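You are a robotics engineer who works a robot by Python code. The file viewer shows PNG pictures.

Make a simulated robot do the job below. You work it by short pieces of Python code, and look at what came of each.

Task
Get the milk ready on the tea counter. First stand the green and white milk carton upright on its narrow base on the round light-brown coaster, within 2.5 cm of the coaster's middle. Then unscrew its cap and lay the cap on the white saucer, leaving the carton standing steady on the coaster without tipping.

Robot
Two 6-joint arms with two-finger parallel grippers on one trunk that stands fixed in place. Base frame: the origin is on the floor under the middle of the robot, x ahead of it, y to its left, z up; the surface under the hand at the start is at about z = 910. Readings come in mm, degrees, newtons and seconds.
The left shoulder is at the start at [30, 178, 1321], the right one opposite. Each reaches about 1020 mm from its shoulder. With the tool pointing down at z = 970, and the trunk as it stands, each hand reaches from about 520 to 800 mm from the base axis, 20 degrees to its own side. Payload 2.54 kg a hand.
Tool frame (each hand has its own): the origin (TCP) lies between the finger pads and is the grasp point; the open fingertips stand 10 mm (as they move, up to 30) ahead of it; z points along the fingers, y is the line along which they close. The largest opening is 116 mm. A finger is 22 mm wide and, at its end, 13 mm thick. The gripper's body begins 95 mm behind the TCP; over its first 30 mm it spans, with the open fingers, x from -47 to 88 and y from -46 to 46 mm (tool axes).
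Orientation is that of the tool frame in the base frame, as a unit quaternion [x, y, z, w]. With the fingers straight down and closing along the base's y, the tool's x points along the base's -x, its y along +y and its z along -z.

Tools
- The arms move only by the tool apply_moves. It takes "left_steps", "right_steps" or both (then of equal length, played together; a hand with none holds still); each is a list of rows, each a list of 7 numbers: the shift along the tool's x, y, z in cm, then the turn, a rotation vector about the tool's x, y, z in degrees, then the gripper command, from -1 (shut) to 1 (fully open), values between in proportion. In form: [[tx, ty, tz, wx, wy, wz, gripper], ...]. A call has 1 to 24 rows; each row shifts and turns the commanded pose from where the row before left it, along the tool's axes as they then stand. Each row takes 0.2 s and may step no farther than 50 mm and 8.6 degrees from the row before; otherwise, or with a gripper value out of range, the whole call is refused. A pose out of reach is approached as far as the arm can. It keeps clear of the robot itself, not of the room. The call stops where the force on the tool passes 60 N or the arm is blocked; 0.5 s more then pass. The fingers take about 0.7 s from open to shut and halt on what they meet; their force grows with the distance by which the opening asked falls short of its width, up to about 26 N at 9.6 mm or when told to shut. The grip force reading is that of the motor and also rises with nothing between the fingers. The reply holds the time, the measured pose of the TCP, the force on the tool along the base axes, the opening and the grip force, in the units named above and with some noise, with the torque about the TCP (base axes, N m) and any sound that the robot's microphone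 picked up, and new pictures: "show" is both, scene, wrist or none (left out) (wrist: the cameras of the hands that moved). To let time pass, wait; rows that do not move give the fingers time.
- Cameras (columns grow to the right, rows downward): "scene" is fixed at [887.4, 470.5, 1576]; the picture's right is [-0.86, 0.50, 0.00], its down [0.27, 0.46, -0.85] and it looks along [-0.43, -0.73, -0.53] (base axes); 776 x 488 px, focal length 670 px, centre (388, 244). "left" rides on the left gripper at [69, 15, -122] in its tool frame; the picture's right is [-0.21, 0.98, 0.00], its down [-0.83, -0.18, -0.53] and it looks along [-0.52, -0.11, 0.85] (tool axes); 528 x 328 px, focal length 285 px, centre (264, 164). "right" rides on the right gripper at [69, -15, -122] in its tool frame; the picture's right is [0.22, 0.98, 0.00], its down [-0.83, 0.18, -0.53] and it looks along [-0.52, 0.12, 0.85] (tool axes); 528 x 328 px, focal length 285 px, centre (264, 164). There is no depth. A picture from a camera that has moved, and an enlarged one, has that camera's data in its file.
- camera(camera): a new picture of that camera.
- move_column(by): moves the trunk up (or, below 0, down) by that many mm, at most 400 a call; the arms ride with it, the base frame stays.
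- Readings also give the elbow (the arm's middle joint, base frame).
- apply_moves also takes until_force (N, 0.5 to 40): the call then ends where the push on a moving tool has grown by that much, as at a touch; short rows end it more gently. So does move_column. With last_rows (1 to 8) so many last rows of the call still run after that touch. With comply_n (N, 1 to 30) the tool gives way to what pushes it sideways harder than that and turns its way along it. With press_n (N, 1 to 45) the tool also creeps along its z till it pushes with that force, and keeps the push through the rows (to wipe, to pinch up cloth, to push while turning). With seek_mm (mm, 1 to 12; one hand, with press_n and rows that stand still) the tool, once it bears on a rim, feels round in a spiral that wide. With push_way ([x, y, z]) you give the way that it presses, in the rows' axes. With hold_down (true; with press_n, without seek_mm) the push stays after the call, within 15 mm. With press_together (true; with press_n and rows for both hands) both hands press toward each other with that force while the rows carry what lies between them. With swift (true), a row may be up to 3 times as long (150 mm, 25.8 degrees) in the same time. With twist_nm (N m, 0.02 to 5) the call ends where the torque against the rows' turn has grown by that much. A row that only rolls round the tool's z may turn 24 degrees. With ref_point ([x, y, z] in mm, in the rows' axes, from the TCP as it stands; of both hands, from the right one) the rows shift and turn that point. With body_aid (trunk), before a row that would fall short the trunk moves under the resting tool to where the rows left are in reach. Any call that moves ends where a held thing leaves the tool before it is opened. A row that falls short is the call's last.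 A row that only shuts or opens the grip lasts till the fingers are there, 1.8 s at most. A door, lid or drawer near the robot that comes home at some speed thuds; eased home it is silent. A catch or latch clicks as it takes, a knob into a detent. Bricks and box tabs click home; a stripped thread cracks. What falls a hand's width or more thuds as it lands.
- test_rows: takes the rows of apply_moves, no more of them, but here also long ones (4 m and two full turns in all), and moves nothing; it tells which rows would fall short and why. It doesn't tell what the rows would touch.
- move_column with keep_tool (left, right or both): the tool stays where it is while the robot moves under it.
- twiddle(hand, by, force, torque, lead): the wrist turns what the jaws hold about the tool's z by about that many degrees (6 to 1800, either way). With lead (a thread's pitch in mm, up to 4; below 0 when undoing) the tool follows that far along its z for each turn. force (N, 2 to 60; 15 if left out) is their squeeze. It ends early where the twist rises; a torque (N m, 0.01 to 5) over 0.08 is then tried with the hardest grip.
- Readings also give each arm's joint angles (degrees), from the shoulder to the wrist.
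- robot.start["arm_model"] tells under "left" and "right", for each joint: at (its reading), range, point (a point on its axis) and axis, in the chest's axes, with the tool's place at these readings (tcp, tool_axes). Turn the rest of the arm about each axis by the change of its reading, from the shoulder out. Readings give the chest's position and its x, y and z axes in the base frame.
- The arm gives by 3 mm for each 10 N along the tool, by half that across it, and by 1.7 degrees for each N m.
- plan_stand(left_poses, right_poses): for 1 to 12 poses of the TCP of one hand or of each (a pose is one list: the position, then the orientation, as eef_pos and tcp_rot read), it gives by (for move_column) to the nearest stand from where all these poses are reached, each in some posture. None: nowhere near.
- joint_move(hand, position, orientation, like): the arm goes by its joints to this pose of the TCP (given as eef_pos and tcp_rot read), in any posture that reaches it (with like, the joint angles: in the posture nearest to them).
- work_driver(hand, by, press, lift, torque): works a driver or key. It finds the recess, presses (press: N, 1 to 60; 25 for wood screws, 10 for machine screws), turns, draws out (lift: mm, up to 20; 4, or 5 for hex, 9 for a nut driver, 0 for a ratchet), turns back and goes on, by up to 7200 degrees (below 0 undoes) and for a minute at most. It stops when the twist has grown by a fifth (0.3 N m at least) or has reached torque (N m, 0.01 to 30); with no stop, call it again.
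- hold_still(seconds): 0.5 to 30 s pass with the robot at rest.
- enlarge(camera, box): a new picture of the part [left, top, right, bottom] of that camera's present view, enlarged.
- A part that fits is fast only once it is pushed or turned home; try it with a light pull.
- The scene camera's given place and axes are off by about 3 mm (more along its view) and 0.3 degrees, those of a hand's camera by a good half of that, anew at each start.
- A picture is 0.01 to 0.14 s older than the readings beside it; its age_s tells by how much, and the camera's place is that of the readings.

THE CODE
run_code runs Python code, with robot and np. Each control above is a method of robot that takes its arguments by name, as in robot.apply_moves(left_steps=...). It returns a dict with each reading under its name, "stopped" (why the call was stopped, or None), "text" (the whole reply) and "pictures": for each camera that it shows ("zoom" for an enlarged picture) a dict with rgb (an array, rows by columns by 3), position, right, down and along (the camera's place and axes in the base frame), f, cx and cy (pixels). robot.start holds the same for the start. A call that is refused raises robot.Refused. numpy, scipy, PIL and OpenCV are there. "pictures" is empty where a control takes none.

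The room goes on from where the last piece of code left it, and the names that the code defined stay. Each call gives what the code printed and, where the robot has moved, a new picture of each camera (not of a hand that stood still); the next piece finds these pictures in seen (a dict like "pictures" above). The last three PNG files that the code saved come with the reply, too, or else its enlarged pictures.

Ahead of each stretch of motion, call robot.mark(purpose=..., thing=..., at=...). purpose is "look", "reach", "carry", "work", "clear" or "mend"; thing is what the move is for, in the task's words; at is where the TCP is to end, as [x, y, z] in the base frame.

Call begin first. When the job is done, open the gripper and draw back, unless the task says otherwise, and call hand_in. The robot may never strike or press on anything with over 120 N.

Request:
begin()

```text
The code runs in /workdir/runs/start0.
time: 0.0
left_eef_pos: [565.5, 197.5, 1291.9]
left_tcp_rot: [0.0, 1.0, -0.001, 0.001]
left_force: [-0.5, -0.1, -0.2]
left_moment: [0.03, 0.0, 0.0]
left_opening: 115.9
left_gripper_force: 0.1
left_joint angles: [2.2, 20.7, 0.0, 110.0, 0.1, 89.8, -2.2]
left_elbow: [155.3, 182.5, 1648.3]
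right_eef_pos: [461.4, -239.3, 1331.4]
right_tcp_rot: [0.0, 1.0, 0.0, -0.001]
right_force: [-0.2, -0.7, 0.1]
right_moment: [0.06, -0.01, 0.04]
right_opening: 115.9
right_gripper_force: 0.0
right_joint angles: [8.2, 3.1, 0.0, 106.9, 0.0, 89.9, -8.2]
right_elbow: [50.4, -183.6, 1675.1]
trunk travel left (down, up): [-369.0, 171.0]
chest position: [3.2, 0.5, 1319.6]
chest axes: [[1.0, 0.0004, -0.0026], [-0.0004, 1.0, 0.0001], [0.0026, -0.0001, 1.0]]
at 0 s; pictures: scene, right, left
```

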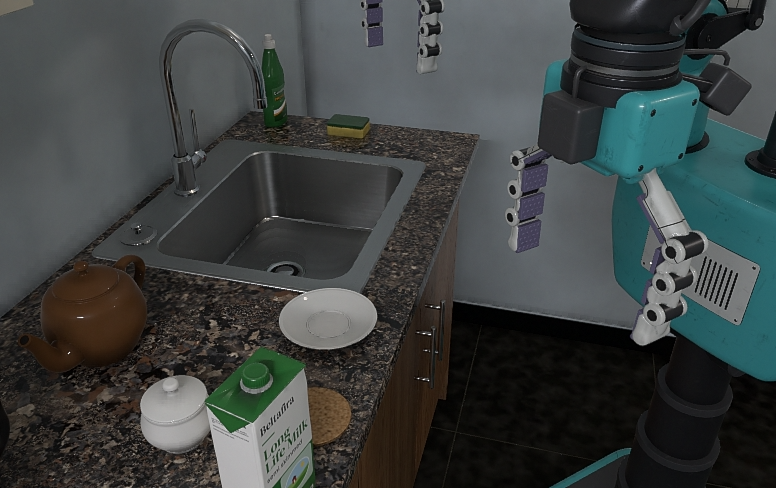

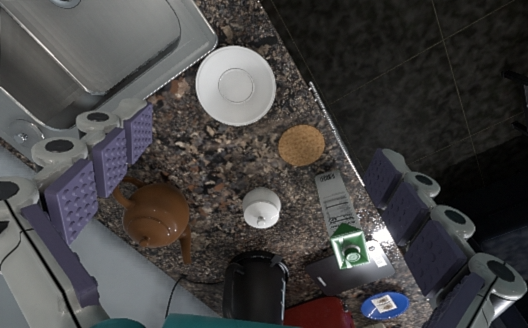

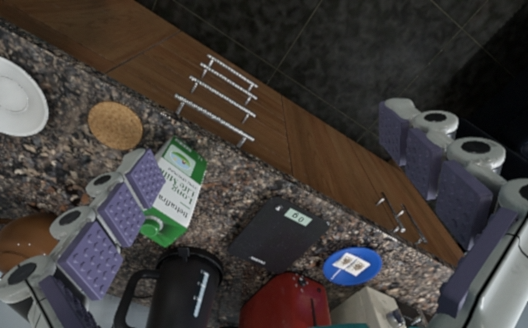

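```python
import numpy as np, json
from PIL import Image
S=robot.start
print(S.keys())
for k,p in S['pictures'].items():
    print(k,{a:(b if a!='rgb' else b.shape) for a,b in p.items()})
print(json.dumps(S['arm_model']))
def save(p,name,sc=1):
    im=Image.fromarray(np.asarray(p['rgb']).astype(np.uint8))
    if sc!=1: im=im.resize((int(im.width*sc),int(im.height*sc)),Image.LANCZOS)
    im.save(name)
z1=robot.enlarge(camera='scene',box=[160,308,400,488])['pictures']['zoom']
z2=robot.enlarge(camera='right',box=[260,110,420,290])['pictures']['zoom']
z3=robot.enlarge(camera='left',box=[70,90,250,260])['pictures']['zoom']
for z in (z1,z2,z3): print({a:(b if a!='rgb' else b.shape) for a,b in z.items()})
save(z1,'z1.png');save(z2,'z2.png');save(z3,'z3.png')
```

```text
dict_keys(['stopped', 'text', 'time', 'left_eef_pos', 'left_tcp_rot', 'left_force', 'left_moment', 'left_opening', 'left_gripper_force', 'left_joint angles', 'left_elbow', 'right_eef_pos', 'right_tcp_rot', 'right_force', 'right_moment', 'right_opening', 'right_gripper_force', 'right_joint angles', 'right_elbow', 'trunk travel left (down, up)', 'chest position', 'chest axes', 'pictures', 'arm_model'])
scene {'position': array([ 887.4,  470.5, 1576. ]), 'right': array([-0.8645,  0.5027,  0.    ]), 'down': array([ 0.2671,  0.4594, -0.8471]), 'along': array([-0.4258, -0.7323, -0.5314]), 'f': 670.4, 'cx': 388.0, 'cy': 244.0, 'age_s': 0.104, 'rgb': (488, 776, 3)}
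right {'position': array([ 391.4, -256. , 1453. ]), 'right': array([-2.157e-01,  9.764e-01,  9.000e-04]), 'down': array([0.826 , 0.182 , 0.5334]), 'along': array([ 0.5206,  0.1158, -0.8459]), 'f': 284.9, 'cx': 264.0, 'cy': 164.0, 'age_s': 0.12, 'rgb': (328, 528, 3)}
left {'position': array([ 496.3,  214.6, 1414.1]), 'right': array([2.128e-01, 9.771e-01, 7.000e-04]), 'down': array([ 0.8261, -0.1804,  0.534 ]), 'along': array([ 0.5219, -0.113 , -0.8455]), 'f': 284.9, 'cx': 264.0, 'cy': 164.0, 'age_s': 0.09, 'rgb': (328, 528, 3)}
{"left": {"at": [2.19, 20.66, 0.0, 109.97, 0.1, 89.8, -2.22], "range": [[-129.0, 129.0], [-52.0, 84.0], [0.0, 0.0], [28.0, 167.0], [-164.0, 164.0], [-115.0, 115.0], [-172.0, 172.0]], "point": [[27.0, 178.2, -162.4], [26.6, 178.2, 1.4], [63.7, 179.7, 100.7], [150.3, 183.0, 332.6], [457.2, 194.8, 221.9], [557.1, 198.6, 222.1], [557.5, 198.5, 157.1]], "axis": [[-0.0026, 0.0001, 1.0], [0.0, 0.0, 0.0], [0.0, 0.0, 0.0], [0.0, 0.0, 0.0], [-0.9993, -0.0382, -0.0026], [-0.0382, 0.9993, -0.0019], [-0.0061, 0.0016, 1.0]], "slides": [false, false, false, false, false, false, false], "tcp": [558.6, 198.2, -22.9], "tool_axes": [[-1.0, 0.0005, -0.0061], [0.0005, 1.0, -0.0016], [0.0061, -0.0016, -1.0]]}, "right": {"at": [8.19, 3.12, 0.0, 106.86, 0.01, 89.91, -8.22], "range": [[-129.0, 129.0], [-52.0, 84.0], [0.0, 0.0], [28.0, 167.0], [-164.0, 164.0], [-115.0, 115.0], [-172.0, 172.0]], "point": [[27.0, -178.0, -162.3], [26.6, -178.0, 1.4], [32.0, -178.8, 107.3], [44.7, -180.7, 354.5], [354.1, -225.3, 260.7], [453.1, -239.5, 260.9], [453.4, -239.5, 195.9]], "axis": [[0.0026, -0.0001, -1.0], [0.0, 0.0, 0.0], [0.0, 0.0, 0.0], [0.0, 0.0, 0.0], [0.9898, -0.1425, 0.0026], [0.1425, 0.9898, 0.0005], [0.0042, -0.0001, -1.0]], "slides": [false, false, false, false, false, false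, false], "tcp": [454.2, -239.5, 15.9], "tool_axes": [[-1.0, -0.0004, -0.0042], [-0.0004, 1.0, -0.0001], [0.0042, -0.0001, -1.0]]}}
{'position': array([ 887.4,  470.5, 1576. ]), 'right': array([-0.8645,  0.5027,  0.    ]), 'down': array([ 0.2671,  0.4594, -0.8471]), 'along': array([-0.4258, -0.7323, -0.5314]), 'f': 1817.5, 'cx': 680.8, 'cy': -173.5, 'age_s': 0.104, 'rgb': (488, 776, 3)}
{'position': array([ 391.4, -256. , 1453. ]), 'right': array([-2.157e-01,  9.764e-01,  9.000e-04]), 'down': array([0.826 , 0.182 , 0.5334]), 'along': array([ 0.5206,  0.1158, -0.8459]), 'f': 519.2, 'cx': 125.5, 'cy': 98.4, 'age_s': 0.12, 'rgb': (328, 528, 3)}
{'position': array([ 496.3,  214.6, 1414.1]), 'right': array([2.128e-01, 9.771e-01, 7.000e-04]), 'down': array([ 0.8261, -0.1804,  0.534 ]), 'along': array([ 0.5219, -0.113 , -0.8455]), 'f': 549.8, 'cx': 464.7, 'cy': 142.8, 'age_s': 0.09, 'rgb': (328, 528, 3)}
at 0 s; pictures: z1.png, z2.png, z3.png
```

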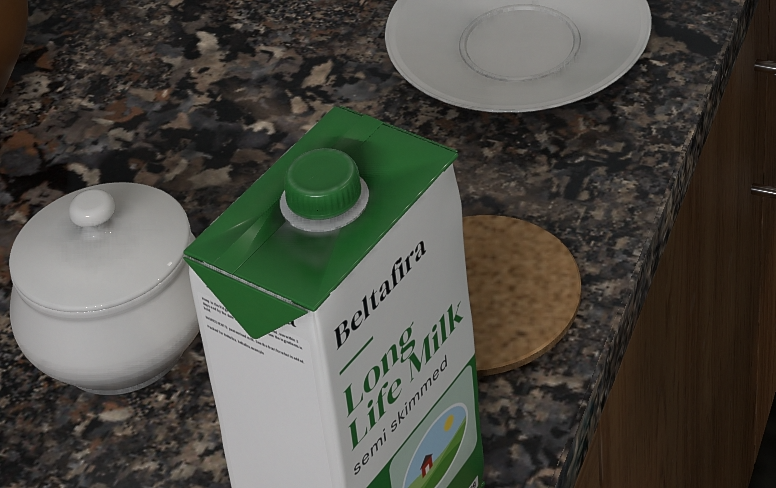

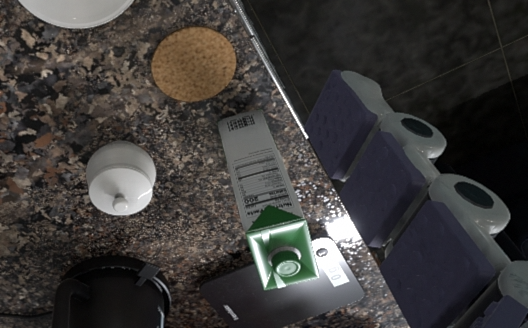

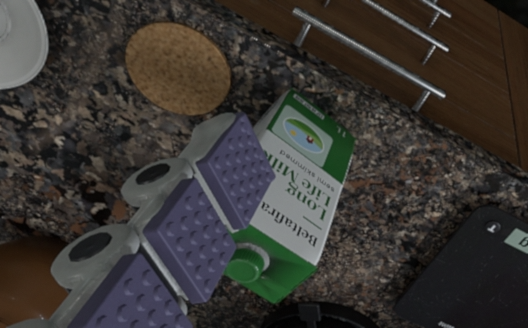

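```python
za=robot.enlarge(camera='scene',box=[190,340,330,440])['pictures']['zoom']
zb=robot.enlarge(camera='right',box=[300,215,400,277])['pictures']['zoom']
zc=robot.enlarge(camera='left',box=[110,185,220,255])['pictures']['zoom']
save(za,'z1.png',1.5);save(zb,'z2.png',2);save(zc,'z3.png',2)
```

```text
at 0 s; pictures: z1.png, z2.png, z3.png
```

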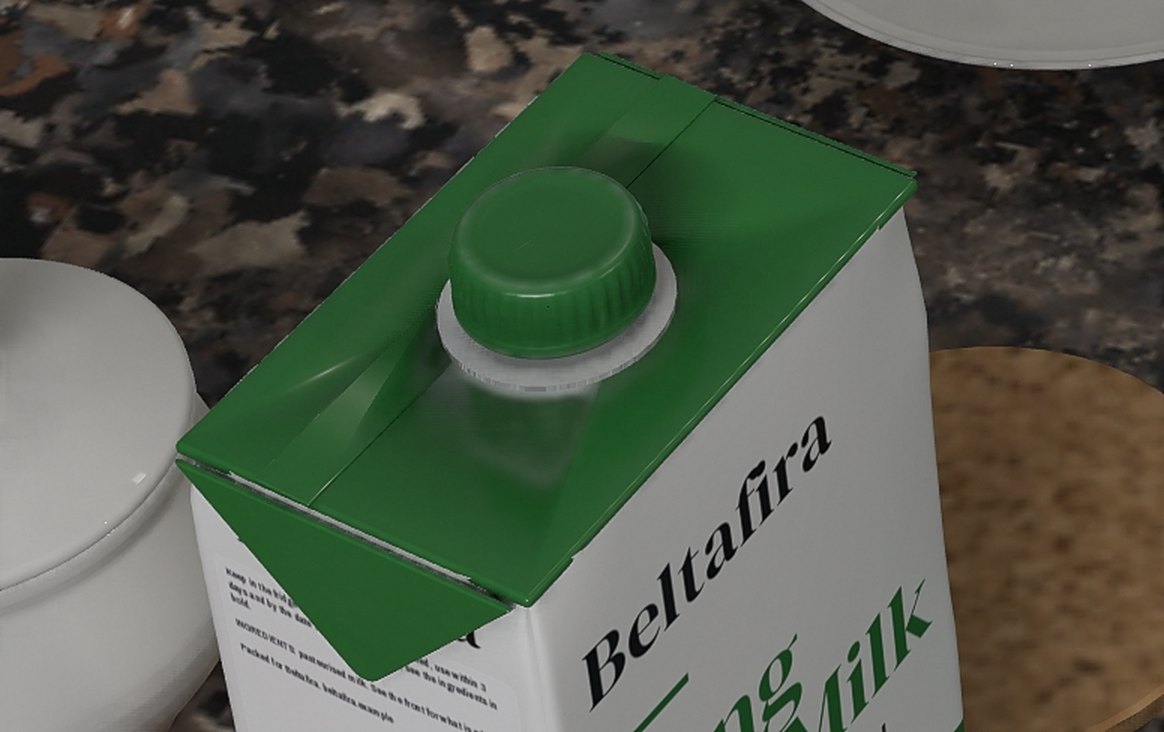

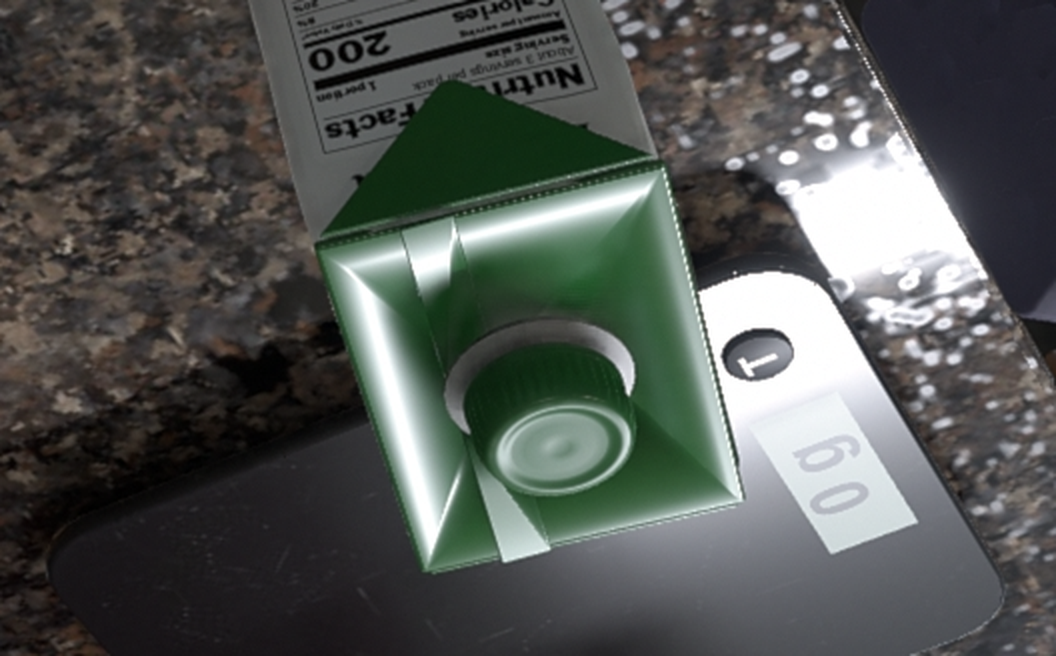

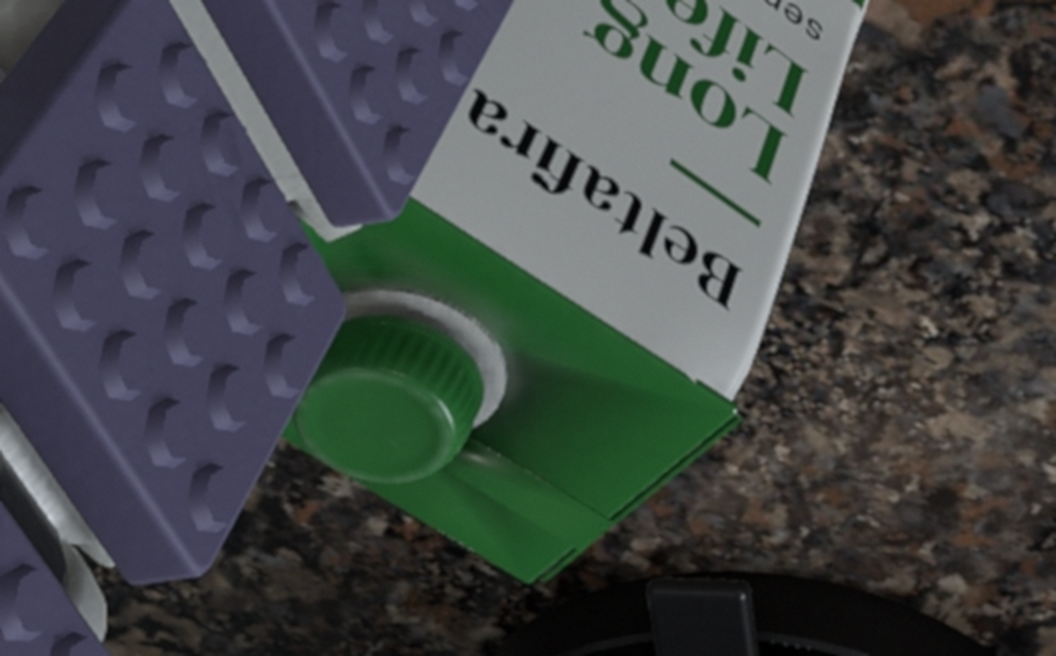

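```python
np.set_printoptions(precision=1,suppress=True)
def ray(p,u,v,sc=1):
    u/=sc;v/=sc
    d=np.array(p['along'])+np.array(p['right'])*(u-p['cx'])/p['f']+np.array(p['down'])*(v-p['cy'])/p['f']
    return np.array(p['position'],float),d/np.linalg.norm(d)
def tri(*rs):
    A=np.zeros((3,3));b=np.zeros(3)
    for o,d in rs:
        M=np.eye(3)-np.outer(d,d);A+=M;b+=M@o
    x=np.linalg.solve(A,b)
    return x,[round(float(np.linalg.norm(np.cross(x-o,d))),1) for o,d in rs]
def onz(r,z):
    o,d=r;return o+d*(z-o[2])/d[2]
def proj(p,X,sc=1):
    d=np.array(X)-p['position'];w=d@p['along']
    return np.array([p['cx']+p['f']*(d@p['right'])/w,p['cy']+p['f']*(d@p['down'])/w])*sc
print('cap',tri(ray(za,547,229,1.5),ray(zb,560,447,2),ray(zc,376,423,2)))
print('near front',tri(ray(za,527,601,1.5),ray(zb,743,501,2),ray(zc,738,410,2)))
print('near back',tri(ray(za,178,448,1.5),ray(zb,424,573,2),ray(zc,532,583,2)))
print('far front',tri(ray(za,915,178,1.5),ray(zb,665,162,2)))
print('far back',tri(ray(za,587,53,1.5),ray(zb,316,245,2)))
P=S['pictures']
print('coaster',tri(ray(z2,194,64),ray(z3,178,69)),onz(ray(z2,194,64),915),onz(ray(z3,178,69),915))
print('saucer',tri(ray(P['scene'],327,324),ray(P['right'],236,85)),tri(ray(P['scene'],328,318),ray(P['right'],236,85)))
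print('base',onz(ray(z2,219,119),910),onz(ray(z2,262,109),910),onz(ray(z3,291,89),910),onz(ray(z3,353,124),910))
print('sugar knob',tri(ray(z1,92,207),ray(z2,120,205)))
print('teapot knob',tri(ray(P['scene'],81,266),ray(P['right'],143,237)))
print('edge',[onz(ray(P['scene'],*uv),910) for uv in [(480,135),(350,480)]],[onz(ray(P['left'],*uv),910) for uv in [(0,25),(440,260)]])
zd=robot.enlarge(camera='left',box=[80,200,290,328])['pictures']['zoom']
ze=robot.enlarge(camera='right',box=[180,180,420,328])['pictures']['zoom']
save(zd,'z1.png',2);save(ze,'z2.png',2);save(P['scene'],'z3.png',2)
```

```text
cap (array([ 753.8,  -15.2, 1118.8]), [4.1, 1.5, 4.0])
near front (array([ 775.8,   32.1, 1104.4]), [3.9, 1.6, 3.9])
near back (array([ 806.2,  -15.9, 1104.6]), [3.9, 1.7, 3.8])
far front (array([ 699.7,  -17.5, 1106.1]), [1.6, 1.6])
far back (array([ 729.8,  -65.5, 1105.9]), [1.6, 1.6])
coaster (array([ 660.5, -113.1,  911.5]), [0.2, 0.2]) [ 658.5 -114.   915. ] [ 659.5 -110.8  915. ]
saucer (array([ 560.3, -273.8,  923.1]), [2.5, 2.5]) (array([ 557.5, -273.8,  933.6]), [3.1, 3.1])
base [730.2 -59.2 910. ] [704.1 -11.3 910. ] [706.2 -12.2 910. ] [759.1  36.4 910. ]
sugar knob (array([ 814. , -170.1, 1005.9]), [1.9, 1.9])
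teapot knob (array([ 864.4, -402.9, 1053.6]), [6.9, 6.9])
edge [array([-107.1, -778. ,  910. ]), array([660.4, -10.4, 910. ])] [array([ 460.6, -209.2,  910. ]), array([1202.4,  540.4,  910. ])]
at 0 s; pictures: z1.png, z2.png, z3.png
```

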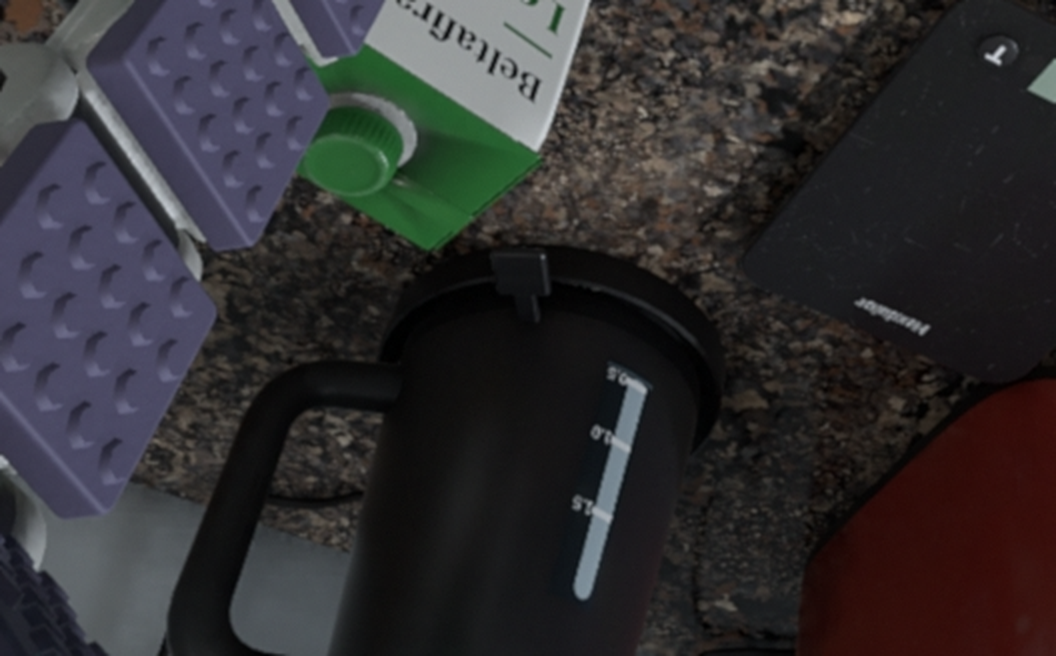

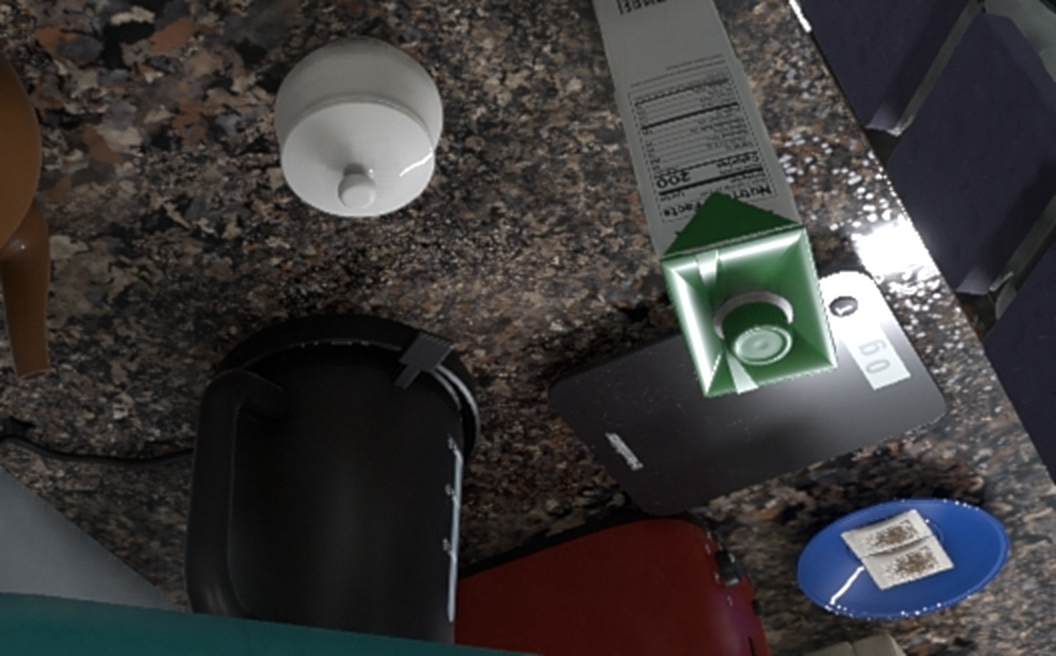

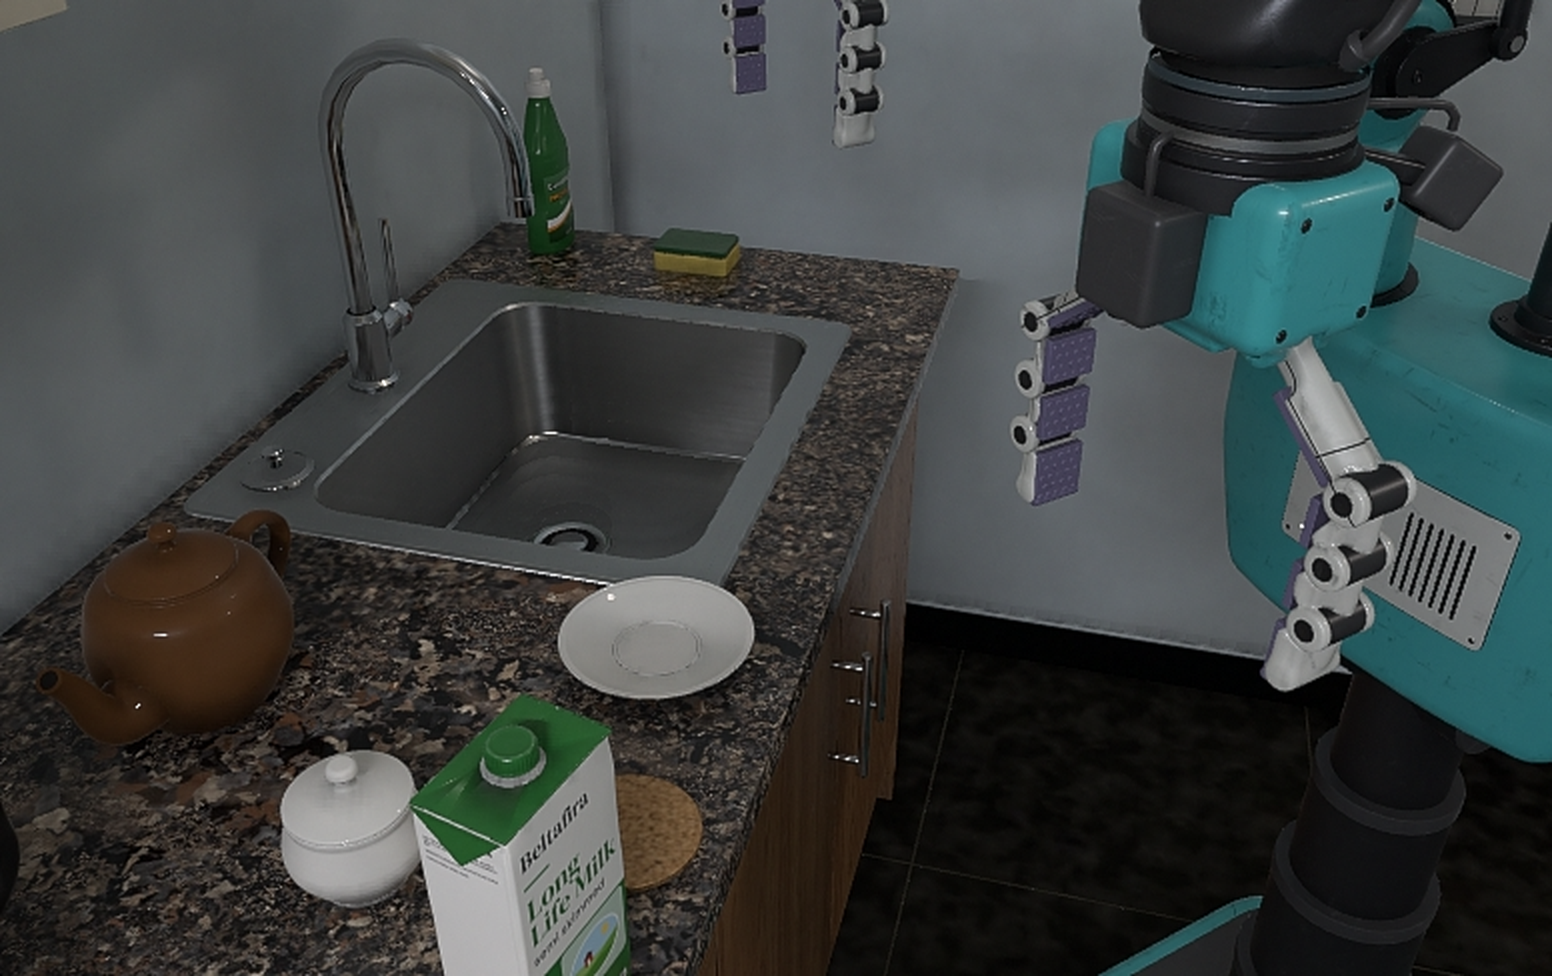

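```python
from scipy.spatial.transform import Rotation as Rot, Slerp
def onplane(r,p0,n):
    o,d=r;n=np.array(n,float);return o+d*((np.array(p0)-o)@n)/(d@n)
L0=np.array(S['left_eef_pos']);R0=np.array(S['right_eef_pos'])
for uv in [(1035,320),(1027,380),(1021,434),(1035,503),(1342,503),(1324,568),(1305,631),(1283,688),(1265,672),(1287,358)]:
    print(uv,onplane(ray(P['scene'],*uv,2),L0+[13,0,0],[1,0,0])-L0)
def Rtool(yaw,pitch):
    y,p=np.radians([yaw,pitch])
    z=np.array([np.cos(p)*np.cos(y),np.cos(p)*np.sin(y),-np.sin(p)])
    yy=np.array([-np.sin(y),np.cos(y),0]);x=np.cross(yy,z)
    return Rot.from_matrix(np.c_[x,yy,z])
def rows_from(p0,r0,poses):
    rows=[];p=np.array(p0,float);r=r0
    for (q,s,g) in poses:
        d=r.inv().apply(np.array(q)-p)/10
        w=np.degrees((r.inv()*s).as_rotvec())
        rows.append([*map(float,d),*map(float,w),float(g)])
        p=np.array(q,float);r=s
    return rows
def chk(rows): 
    a=np.array(rows);return len(a),np.linalg.norm(a[:,:3],axis=1)*10,np.linalg.norm(a[:,3:6],axis=1)
def bez(pts,t):
    pts=[np.array(p,float) for p in pts]
    while len(pts)>1: pts=[a*(1-t)+b*t for a,b in zip(pts[:-1],pts[1:])]
    return pts[0]
def sm(t): 
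    t=min(max(t,0),1);return t*t*(3-2*t)
def pose(r,h): return np.array(r[h+'_eef_pos'],float),Rot.from_quat(r[h+'_tcp_rot'])
C=np.array([753,-16.5]);yawC=33.1;u=np.array([np.cos(np.radians(yawC)),np.sin(np.radians(yawC)),0])
G=np.array([*C,1025])-8*u
PRE=G-95*u+[0,0,18]
RG=Rtool(yawC,22)
lp,lr=pose(S,'left')
N=16
sl=Slerp([0,1],Rot.concatenate([lr,RG]))
poses=[]
for i in range(1,N+1):
    t=i/N;s=0.5*t+0.5*sm(t)
    poses.append((bez([lp,lp+[10,-110,-110],PRE-70*u+[0,0,35],PRE],s),sl(s),1))
rowsA=rows_from(lp,lr,poses)
print(chk(rowsA));print([p[0] for p in poses])
print(robot.test_rows(left_steps=rowsA)['text'])
K=np.array([660,-113]);yawK=-15;uk=np.array([np.cos(np.radians(yawK)),np.sin(np.radians(yawK)),0])
GK=np.array([*K,1031])-8*uk
t=rows_from(lp,lr,poses+[(G,RG,1),(G+[0,0,30],RG,1),(GK+[0,0,25],Rtool(yawK,22),1),(GK,Rtool(yawK,22),1)])
print(robot.test_rows(left_steps=t)['text'])
print(robot.plan_stand(left_poses=[[*G,*RG.as_quat()],[*GK,*Rtool(yawK,22).as_quat()]],right_poses=[[660,-113,1135,0,1,0,0],[560,-274,945,0,1,0,0]])['text'])
```

```text
(1035, 320) [ 13.  -68.7  74.3]
(1027, 380) [ 13.  -69.4  49.2]
(1021, 434) [ 13.  -69.4  25.7]
(1035, 503) [ 13.  -57.    0.8]
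(1342, 503) [13.  71.1 72. ]
(1324, 568) [13.  70.9 48.6]
(1305, 631) [13.  70.1 24. ]
(1283, 688) [13.  67.7 -0.9]
(1265, 672) [13.  59.9  0.1]
(1287, 358) [ 13.   41.6 106.4]
(16, array([17.5, 22.9, 27.9, 32.1, 35.3, 37.2, 37.6, 36.4, 33.7, 29.7, 25. ,
       20.1, 15.7, 12.3, 10.1,  8.3]), array([2.8, 3.5, 4.2, 4.7, 5.2, 5.5, 5.7, 5.8, 5.8, 5.7, 5.5, 5.2, 4.7,
       4.2, 3.5, 2.8]))
[array([ 566.7,  185. , 1279.8]), array([ 568.5,  168.1, 1264.4]), array([ 571. ,  147. , 1246.3]), array([ 574.4,  122.2, 1226.2]), array([ 578.8,   94.6, 1204.7]), array([ 584.1,   65.1, 1182.6]), array([ 590.5,   35.4, 1160.6]), array([ 597.9,    6.8, 1139.3]), array([ 606.1,  -19.1, 1119.4]), array([ 615.1,  -41. , 1101.4]), array([ 624.6,  -57.9, 1085.6]), array([ 634.2,  -69.5, 1072.3]), array([ 643.6,  -75.8, 1061.6]), array([ 652.5,  -77.6, 1053.2]), array([ 660.3,  -76. , 1047.1]), array([ 666.7,  -72.7, 1043. ])]
every row is in reach
left hand would fall short: row 19, 20 (row 19: joint 3 at its end (1 is at the shoulder); short by 38.0 mm and 14.0 degrees; the last pose is in reach with the trunk moved by -100.0 mm; with body_aid the robot looks for a place from which the rows are in reach)
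by: -100.0
at 0 s; pictures: scene
```

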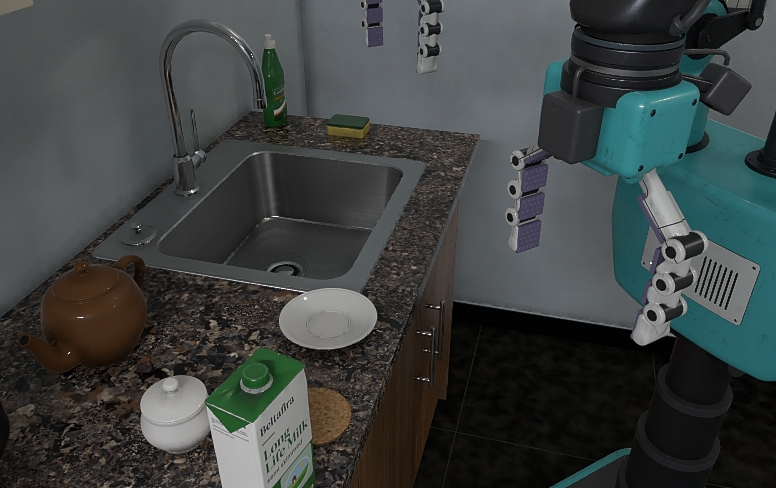

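```python
PIT=24
RG=Rtool(yawC,PIT)
G=np.array([*C,1025])-8*u
PRE=G-85*u+[0,0,15]
hp=[(x,y,z) for x in(-13,13) for y in(-83,-58,58,83) for z in (10,-30,-75)]+[(x,y,z) for x in(-47,0,88) for y in(-46,0,46) for z in(-95,-140)]
hp=np.array(hp,float)
def dcart(p,r,c=C,yaw=yawC):
    w=r.apply(hp)+p-[*c,1015]
    w=Rot.from_euler('z',-yaw,degrees=True).apply(w)
    return np.linalg.norm(np.maximum(np.abs(w)-[48,31,105],0),axis=1).min()
def pathA(lp,lr,N=14):
    sl=Slerp([0,1],Rot.concatenate([lr,RG]));poses=[]
    for i in range(1,N+1):
        t=i/N;s=0.4*t+0.6*sm(t)
        poses.append((bez([lp,lp+[5,-120,-30],PRE-80*u+[0,0,20],PRE],s),sl(s),1))
    return poses
d=[dcart(p,r) for p,r,g in pathA(lp-[0,0,130],lr)];print(np.array(d))
assert min(d)>25
robot.mark(purpose='reach',thing='milk carton',at=G.tolist())
r=robot.move_column(by=-130,keep_tool='right');print(r['text'])
lp,lr=pose(r,'left')
rows=rows_from(lp,lr,pathA(lp,lr));print(chk(rows))
t=robot.test_rows(left_steps=rows);print(t['text'])
if 'every row is in reach' in t['text']:
    r=robot.apply_moves(left_steps=rows);print(r['text'])
    Lc=(PRE,RG);print(PRE,RG.as_quat().round(3).tolist())
```

```text
[166.8 149.4 127.9 105.3  86.4  77.   73.2  75.7  74.9  70.   63.5  54.4
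  46.4  40.8]
time: 2.5
left_eef_pos: [565.2, 197.4, 1163.0]
left_tcp_rot: [0.0, 1.0, -0.001, 0.0]
left_force: [0.7, 0.3, -0.1]
left_moment: [0.01, -0.03, -0.03]
left_opening: 115.9
left_gripper_force: 0.0
left_joint angles: [2.2, 20.7, 0.0, 109.8, 0.1, 89.9, -2.2]
left_elbow: [153.3, 180.7, 1521.7]
right_eef_pos: [460.9, -241.1, 1332.3]
right_tcp_rot: [0.0, 1.0, 0.0, -0.001]
right_force: [0.0, 0.0, -0.2]
right_moment: [0.01, 0.0, 0.02]
right_opening: 115.9
right_gripper_force: 0.0
right_joint angles: [8.2, 1.2, 0.0, 83.7, 0.0, 90.0, -8.3]
right_elbow: [38.2, -180.4, 1544.9]
trunk travel left (down, up): [-239.0, 301.0]
chest position: [2.8, -0.5, 1189.7]
chest axes: [[1.0, 0.0, -0.0026], [0.0, 1.0, 0.0001], [0.0026, -0.0001, 1.0]]
(14, array([14.2, 21.1, 27.5, 32.9, 36.6, 38.1, 37.2, 33.9, 28.7, 22.8, 17.3,
       13.5, 11.2,  8.7]), array([2.7, 3.9, 4.8, 5.6, 6.2, 6.6, 6.7, 6.7, 6.6, 6.2, 5.6, 4.8, 3.9,
       2.7]))
every row is in reach
time: 6.4
left_eef_pos: [674.4, -66.5, 1042.3]
left_tcp_rot: [-0.238, 0.805, 0.154, 0.522]
left_force: [-0.6, 0.0, -0.3]
left_moment: [-0.03, 0.0, 0.0]
left_opening: 115.9
left_gripper_force: 0.0
left_joint angles: [-38.8, 53.2, 0.0, 142.5, -65.0, 73.3, 82.6]
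left_elbow: [250.3, 1.0, 1407.6]
right_eef_pos: [461.7, -241.0, 1332.4]
right_tcp_rot: [0.0, 1.0, 0.001, -0.001]
right_force: [0.2, -0.2, 0.3]
right_moment: [0.0, -0.01, 0.02]
right_opening: 115.9
right_gripper_force: 0.1
right_joint angles: [8.1, 1.1, 0.0, 83.9, 0.0, 90.0, -8.2]
right_elbow: [34.5, -178.4, 1546.5]
left joints allow a turn about the tool's z of: [250.0, -90.0]
trunk travel left (down, up): [-239.0, 301.0]
chest position: [2.4, -1.0, 1190.0]
chest axes: [[1.0, 0.0, -0.0026], [0.0, 1.0, 0.0012], [0.0026, -0.0012, 1.0]]
[ 675.1  -67.3 1040. ] [-0.239, 0.804, 0.155, 0.522]
at 6 s; pictures: scene, left
```

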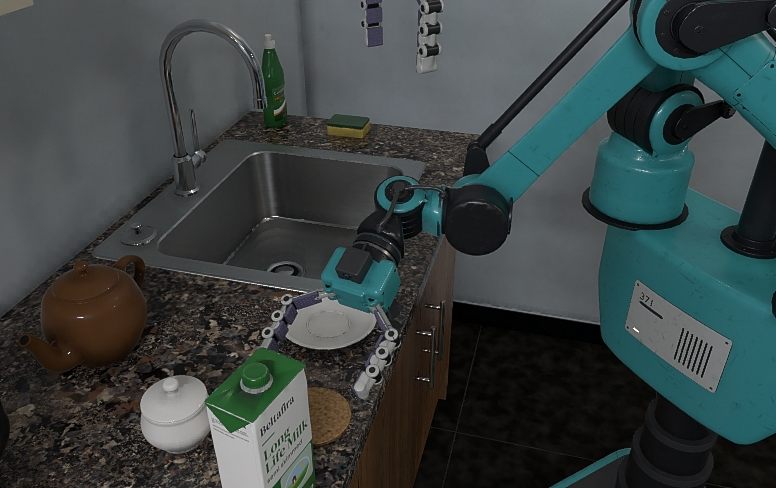

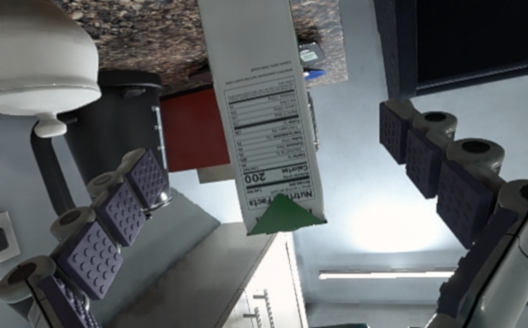

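```python
zl=robot.enlarge(camera='left',box=[215,170,355,257])['pictures']['zoom']
save(zl,'z1.png',2)
zl2=robot.enlarge(camera='left',box=[100,80,440,230])['pictures']['zoom']
save(zl2,'z2.png',2)
pl=seen['left']
for X in [(699.7,-17.5,1106),(729.8,-65.5,1106),(699.7,-17.5,960),(729.8,-65.5,960)]: print(proj(pl,X),proj(zl,X,2))
lp,lr=pose(r,'left')
for y in(-58,58):
  for x in(-11,11):
    for z in (0,10): print((x,y,z),proj(zl2,lp+lr.apply([x,y,z]),2))
```

```text
[326.1 232.8] [837.6 473.4]
[244.7 245.7] [223.8 571. ]
[286.2   7.2] [  537.3 -1227.8]
[197.3  28.6] [ -133.7 -1066.6]
(-11, -58, 0) [186.6 451.2]
(-11, -58, 10) [203.5 416.7]
(11, -58, 0) [130.8 345. ]
(11, -58, 10) [152.1 313.9]
(-11, 58, 0) [876.  326.7]
(-11, 58, 10) [854.9 296.4]
(11, 58, 0) [876.5 198.5]
(11, 58, 10) [853.6 173.5]
at 6 s; pictures: z1.png, z2.png
```

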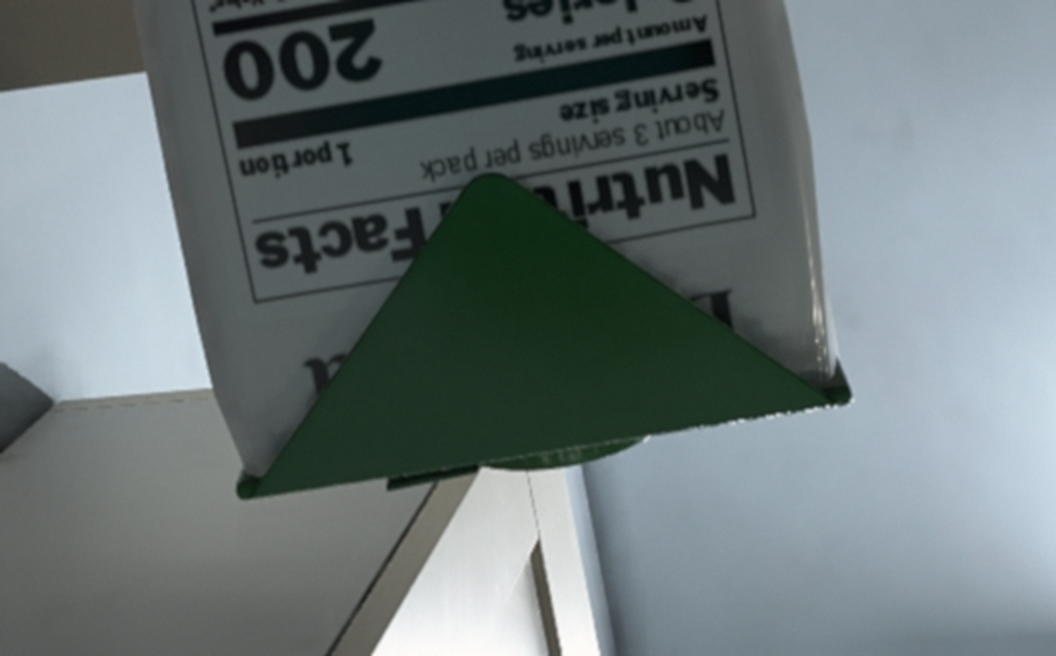

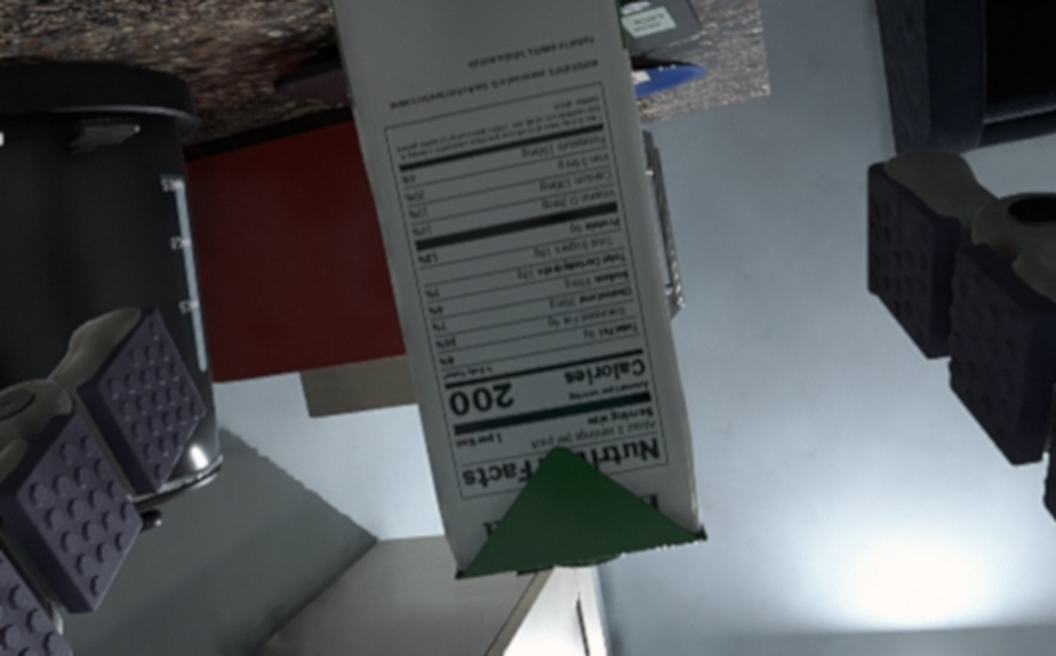

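```python
def gcmd(w): return 2*w/116-1
G=np.array([*C,1022])-8*u
N=6;poses=[]
for i in range(1,N+1):
    t=i/N;s=0.4*t+0.6*sm(t)
    poses.append((PRE+(G-PRE)*s,RG,gcmd([116,116,110,100,88,76][i-1])))
poses+=[(G,RG,gcmd(62)),(G,RG,-1),(G,RG,-1),(G,RG,-1)]
r=robot.apply_moves(left_steps=rows_from(*Lc,poses));print(r['text']);Lc=(G,RG);print(G)
```

```text
time: 9.3
left_eef_pos: [746.0, -20.9, 1022.8]
left_tcp_rot: [-0.238, 0.803, 0.155, 0.524]
left_force: [1.3, -2.7, 2.1]
left_mean force: [0.53, -1.92, 1.57]
left_moment: [-0.06, 0.01, 0.0]
left_opening: 59.3
left_gripper_force: 25.6
left_joint angles: [-31.3, 58.8, 0.0, 139.6, -64.0, 66.6, 79.2]
left_elbow: [284.8, 22.8, 1375.8]
right_eef_pos: [461.8, -241.2, 1332.3]
right_tcp_rot: [-0.001, 1.0, 0.001, -0.001]
right_force: [-0.4, 0.8, 0.2]
right_mean force: [0.07, 0.01, 0.28]
right_moment: [-0.01, 0.0, 0.02]
right_opening: 115.9
right_gripper_force: 0.2
right_joint angles: [8.1, 1.1, 0.0, 83.9, 0.0, 89.9, -8.2]
right_elbow: [34.5, -178.4, 1546.5]
left joints allow a turn about the tool's z of: [250.0, -90.0]
trunk travel left (down, up): [-239.0, 301.0]
chest position: [2.6, -1.3, 1190.0]
chest axes: [[1.0, 0.0, -0.0028], [0.0, 1.0, 0.0014], [0.0028, -0.0014, 1.0]]
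[ 746.3  -20.9 1022. ]
at 9 s; pictures: scene, left
```

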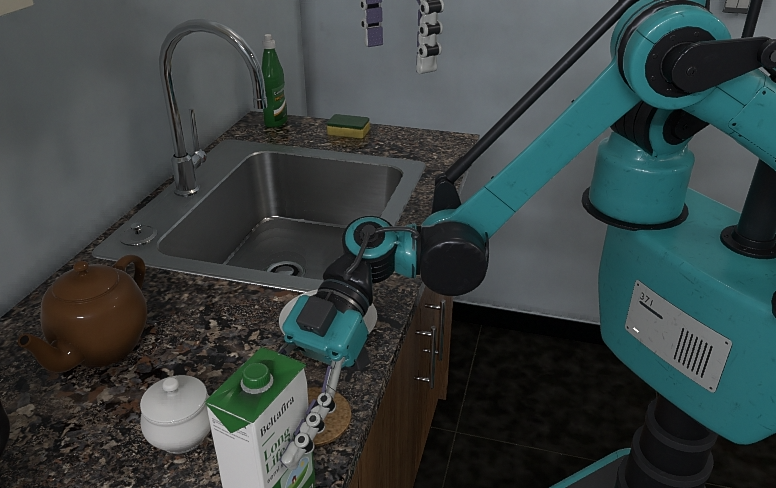

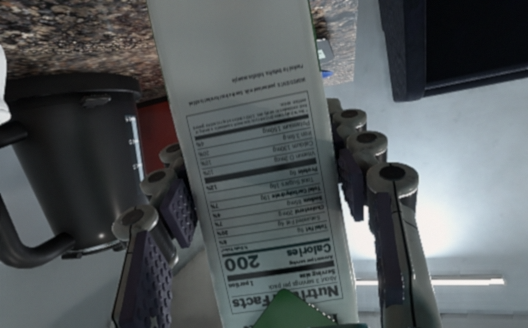

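```python
pL_grip=seen['left']
K=np.array([660,-113]);yawK=-12;uk=np.array([np.cos(np.radians(yawK)),np.sin(np.radians(yawK)),0])
RK=Rtool(yawK,PIT)
GK=np.array([*K,1022+5])-8*uk
OV=GK+[0,0,14]
N=14;poses=[]
for i in range(1,N+1):
    t=i/N;s=0.3*t+0.7*sm(t)
    poses.append((bez([G,G+[0,0,55],OV+[0,0,35],OV],s),Rtool(yawC+(yawK-yawC)*sm((t-0.14)/0.86),PIT),-1))
rows=rows_from(*Lc,poses);print(chk(rows));print(np.array([p[0] for p in poses]))
t=robot.test_rows(left_steps=rows);print(t['text'])
if 'every row is in reach' in t['text']:
    robot.mark(purpose='carry',thing='milk carton',at=GK.tolist())
    r=robot.apply_moves(left_steps=rows);print(r['text']);Lc=(OV,RK);print(OV,RK.as_quat().round(3).tolist())
```

```text
(14, array([ 5.1,  7.6,  9.8, 12.2, 15. , 17.4, 18.7, 18.6, 16.8, 13.9, 10.4,
        7.4,  5.1,  3.2]), array([0. , 0. , 0.9, 2.5, 3.7, 4.7, 5.3, 5.6, 5.6, 5.2, 4.6, 3.7, 2.4,
       0.9]))
[[ 746.   -21.1 1027.1]
 [ 744.5  -22.6 1034.4]
 [ 740.8  -26.2 1042.7]
 [ 734.2  -32.5 1050.8]
 [ 724.6  -41.7 1057.7]
 [ 712.6  -53.2 1062.7]
 [ 699.2  -66.1 1065.2]
 [ 685.9  -79.  1065.3]
 [ 673.9  -90.5 1063.1]
 [ 664.3  -99.7 1059.2]
 [ 657.7 -106.1 1054.2]
 [ 654.  -109.6 1048.9]
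 [ 652.5 -111.1 1044.2]
 [ 652.2 -111.3 1041. ]]
every row is in reach
time: 12.7
left_eef_pos: [648.5, -105.8, 1050.3]
left_tcp_rot: [0.094, 0.827, -0.049, 0.553]
left_force: [2.1, 8.1, 30.5]
left_moment: [0.47, -0.67, 0.18]
left_opening: 59.6
left_gripper_force: 25.5
left_joint angles: [-31.1, 43.1, 0.0, 158.1, -38.9, 29.5, 41.4]
left_elbow: [239.0, 52.1, 1451.5]
right_eef_pos: [459.1, -238.1, 1331.7]
right_tcp_rot: [0.0, 1.0, 0.0, -0.001]
right_force: [0.2, 0.8, 1.0]
right_moment: [-0.02, 0.06, 0.04]
right_opening: 115.9
right_gripper_force: 0.0
right_joint angles: [8.2, 1.5, 0.0, 84.1, 0.0, 90.0, -8.2]
right_elbow: [37.5, -180.7, 1542.4]
left joints allow a turn about the tool's z of: [210.0, -130.0]
trunk travel left (down, up): [-239.0, 301.0]
chest position: [0.5, 1.6, 1190.1]
chest axes: [[1.0, 0.0001, -0.0002], [-0.0001, 1.0, -0.0006], [0.0002, 0.0006, 1.0]]
[ 652.2 -111.3 1041. ] [0.088, 0.834, -0.057, 0.542]
at 13 s; pictures: scene, left
```

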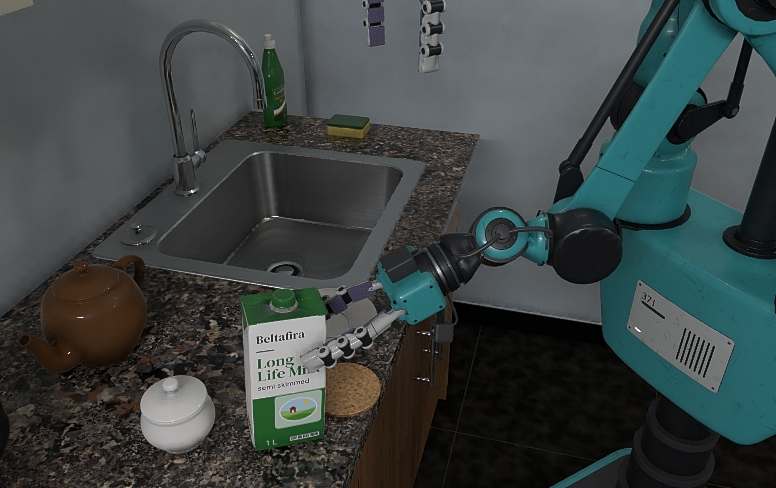

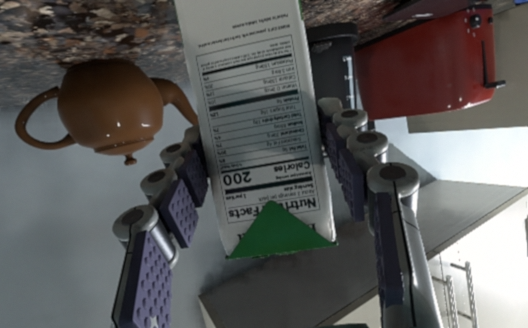

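```python
za=robot.enlarge(camera='scene',box=[200,275,420,460])['pictures']['zoom']
zb=robot.enlarge(camera='right',box=[230,90,400,250])['pictures']['zoom']
zc=robot.enlarge(camera='scene',box=[235,355,395,460])['pictures']['zoom']
save(za,'z1.png',2);save(zb,'z2.png',3);save(zc,'z3.png',2)
```

```text
at 13 s; pictures: z1.png, z2.png, z3.png
```

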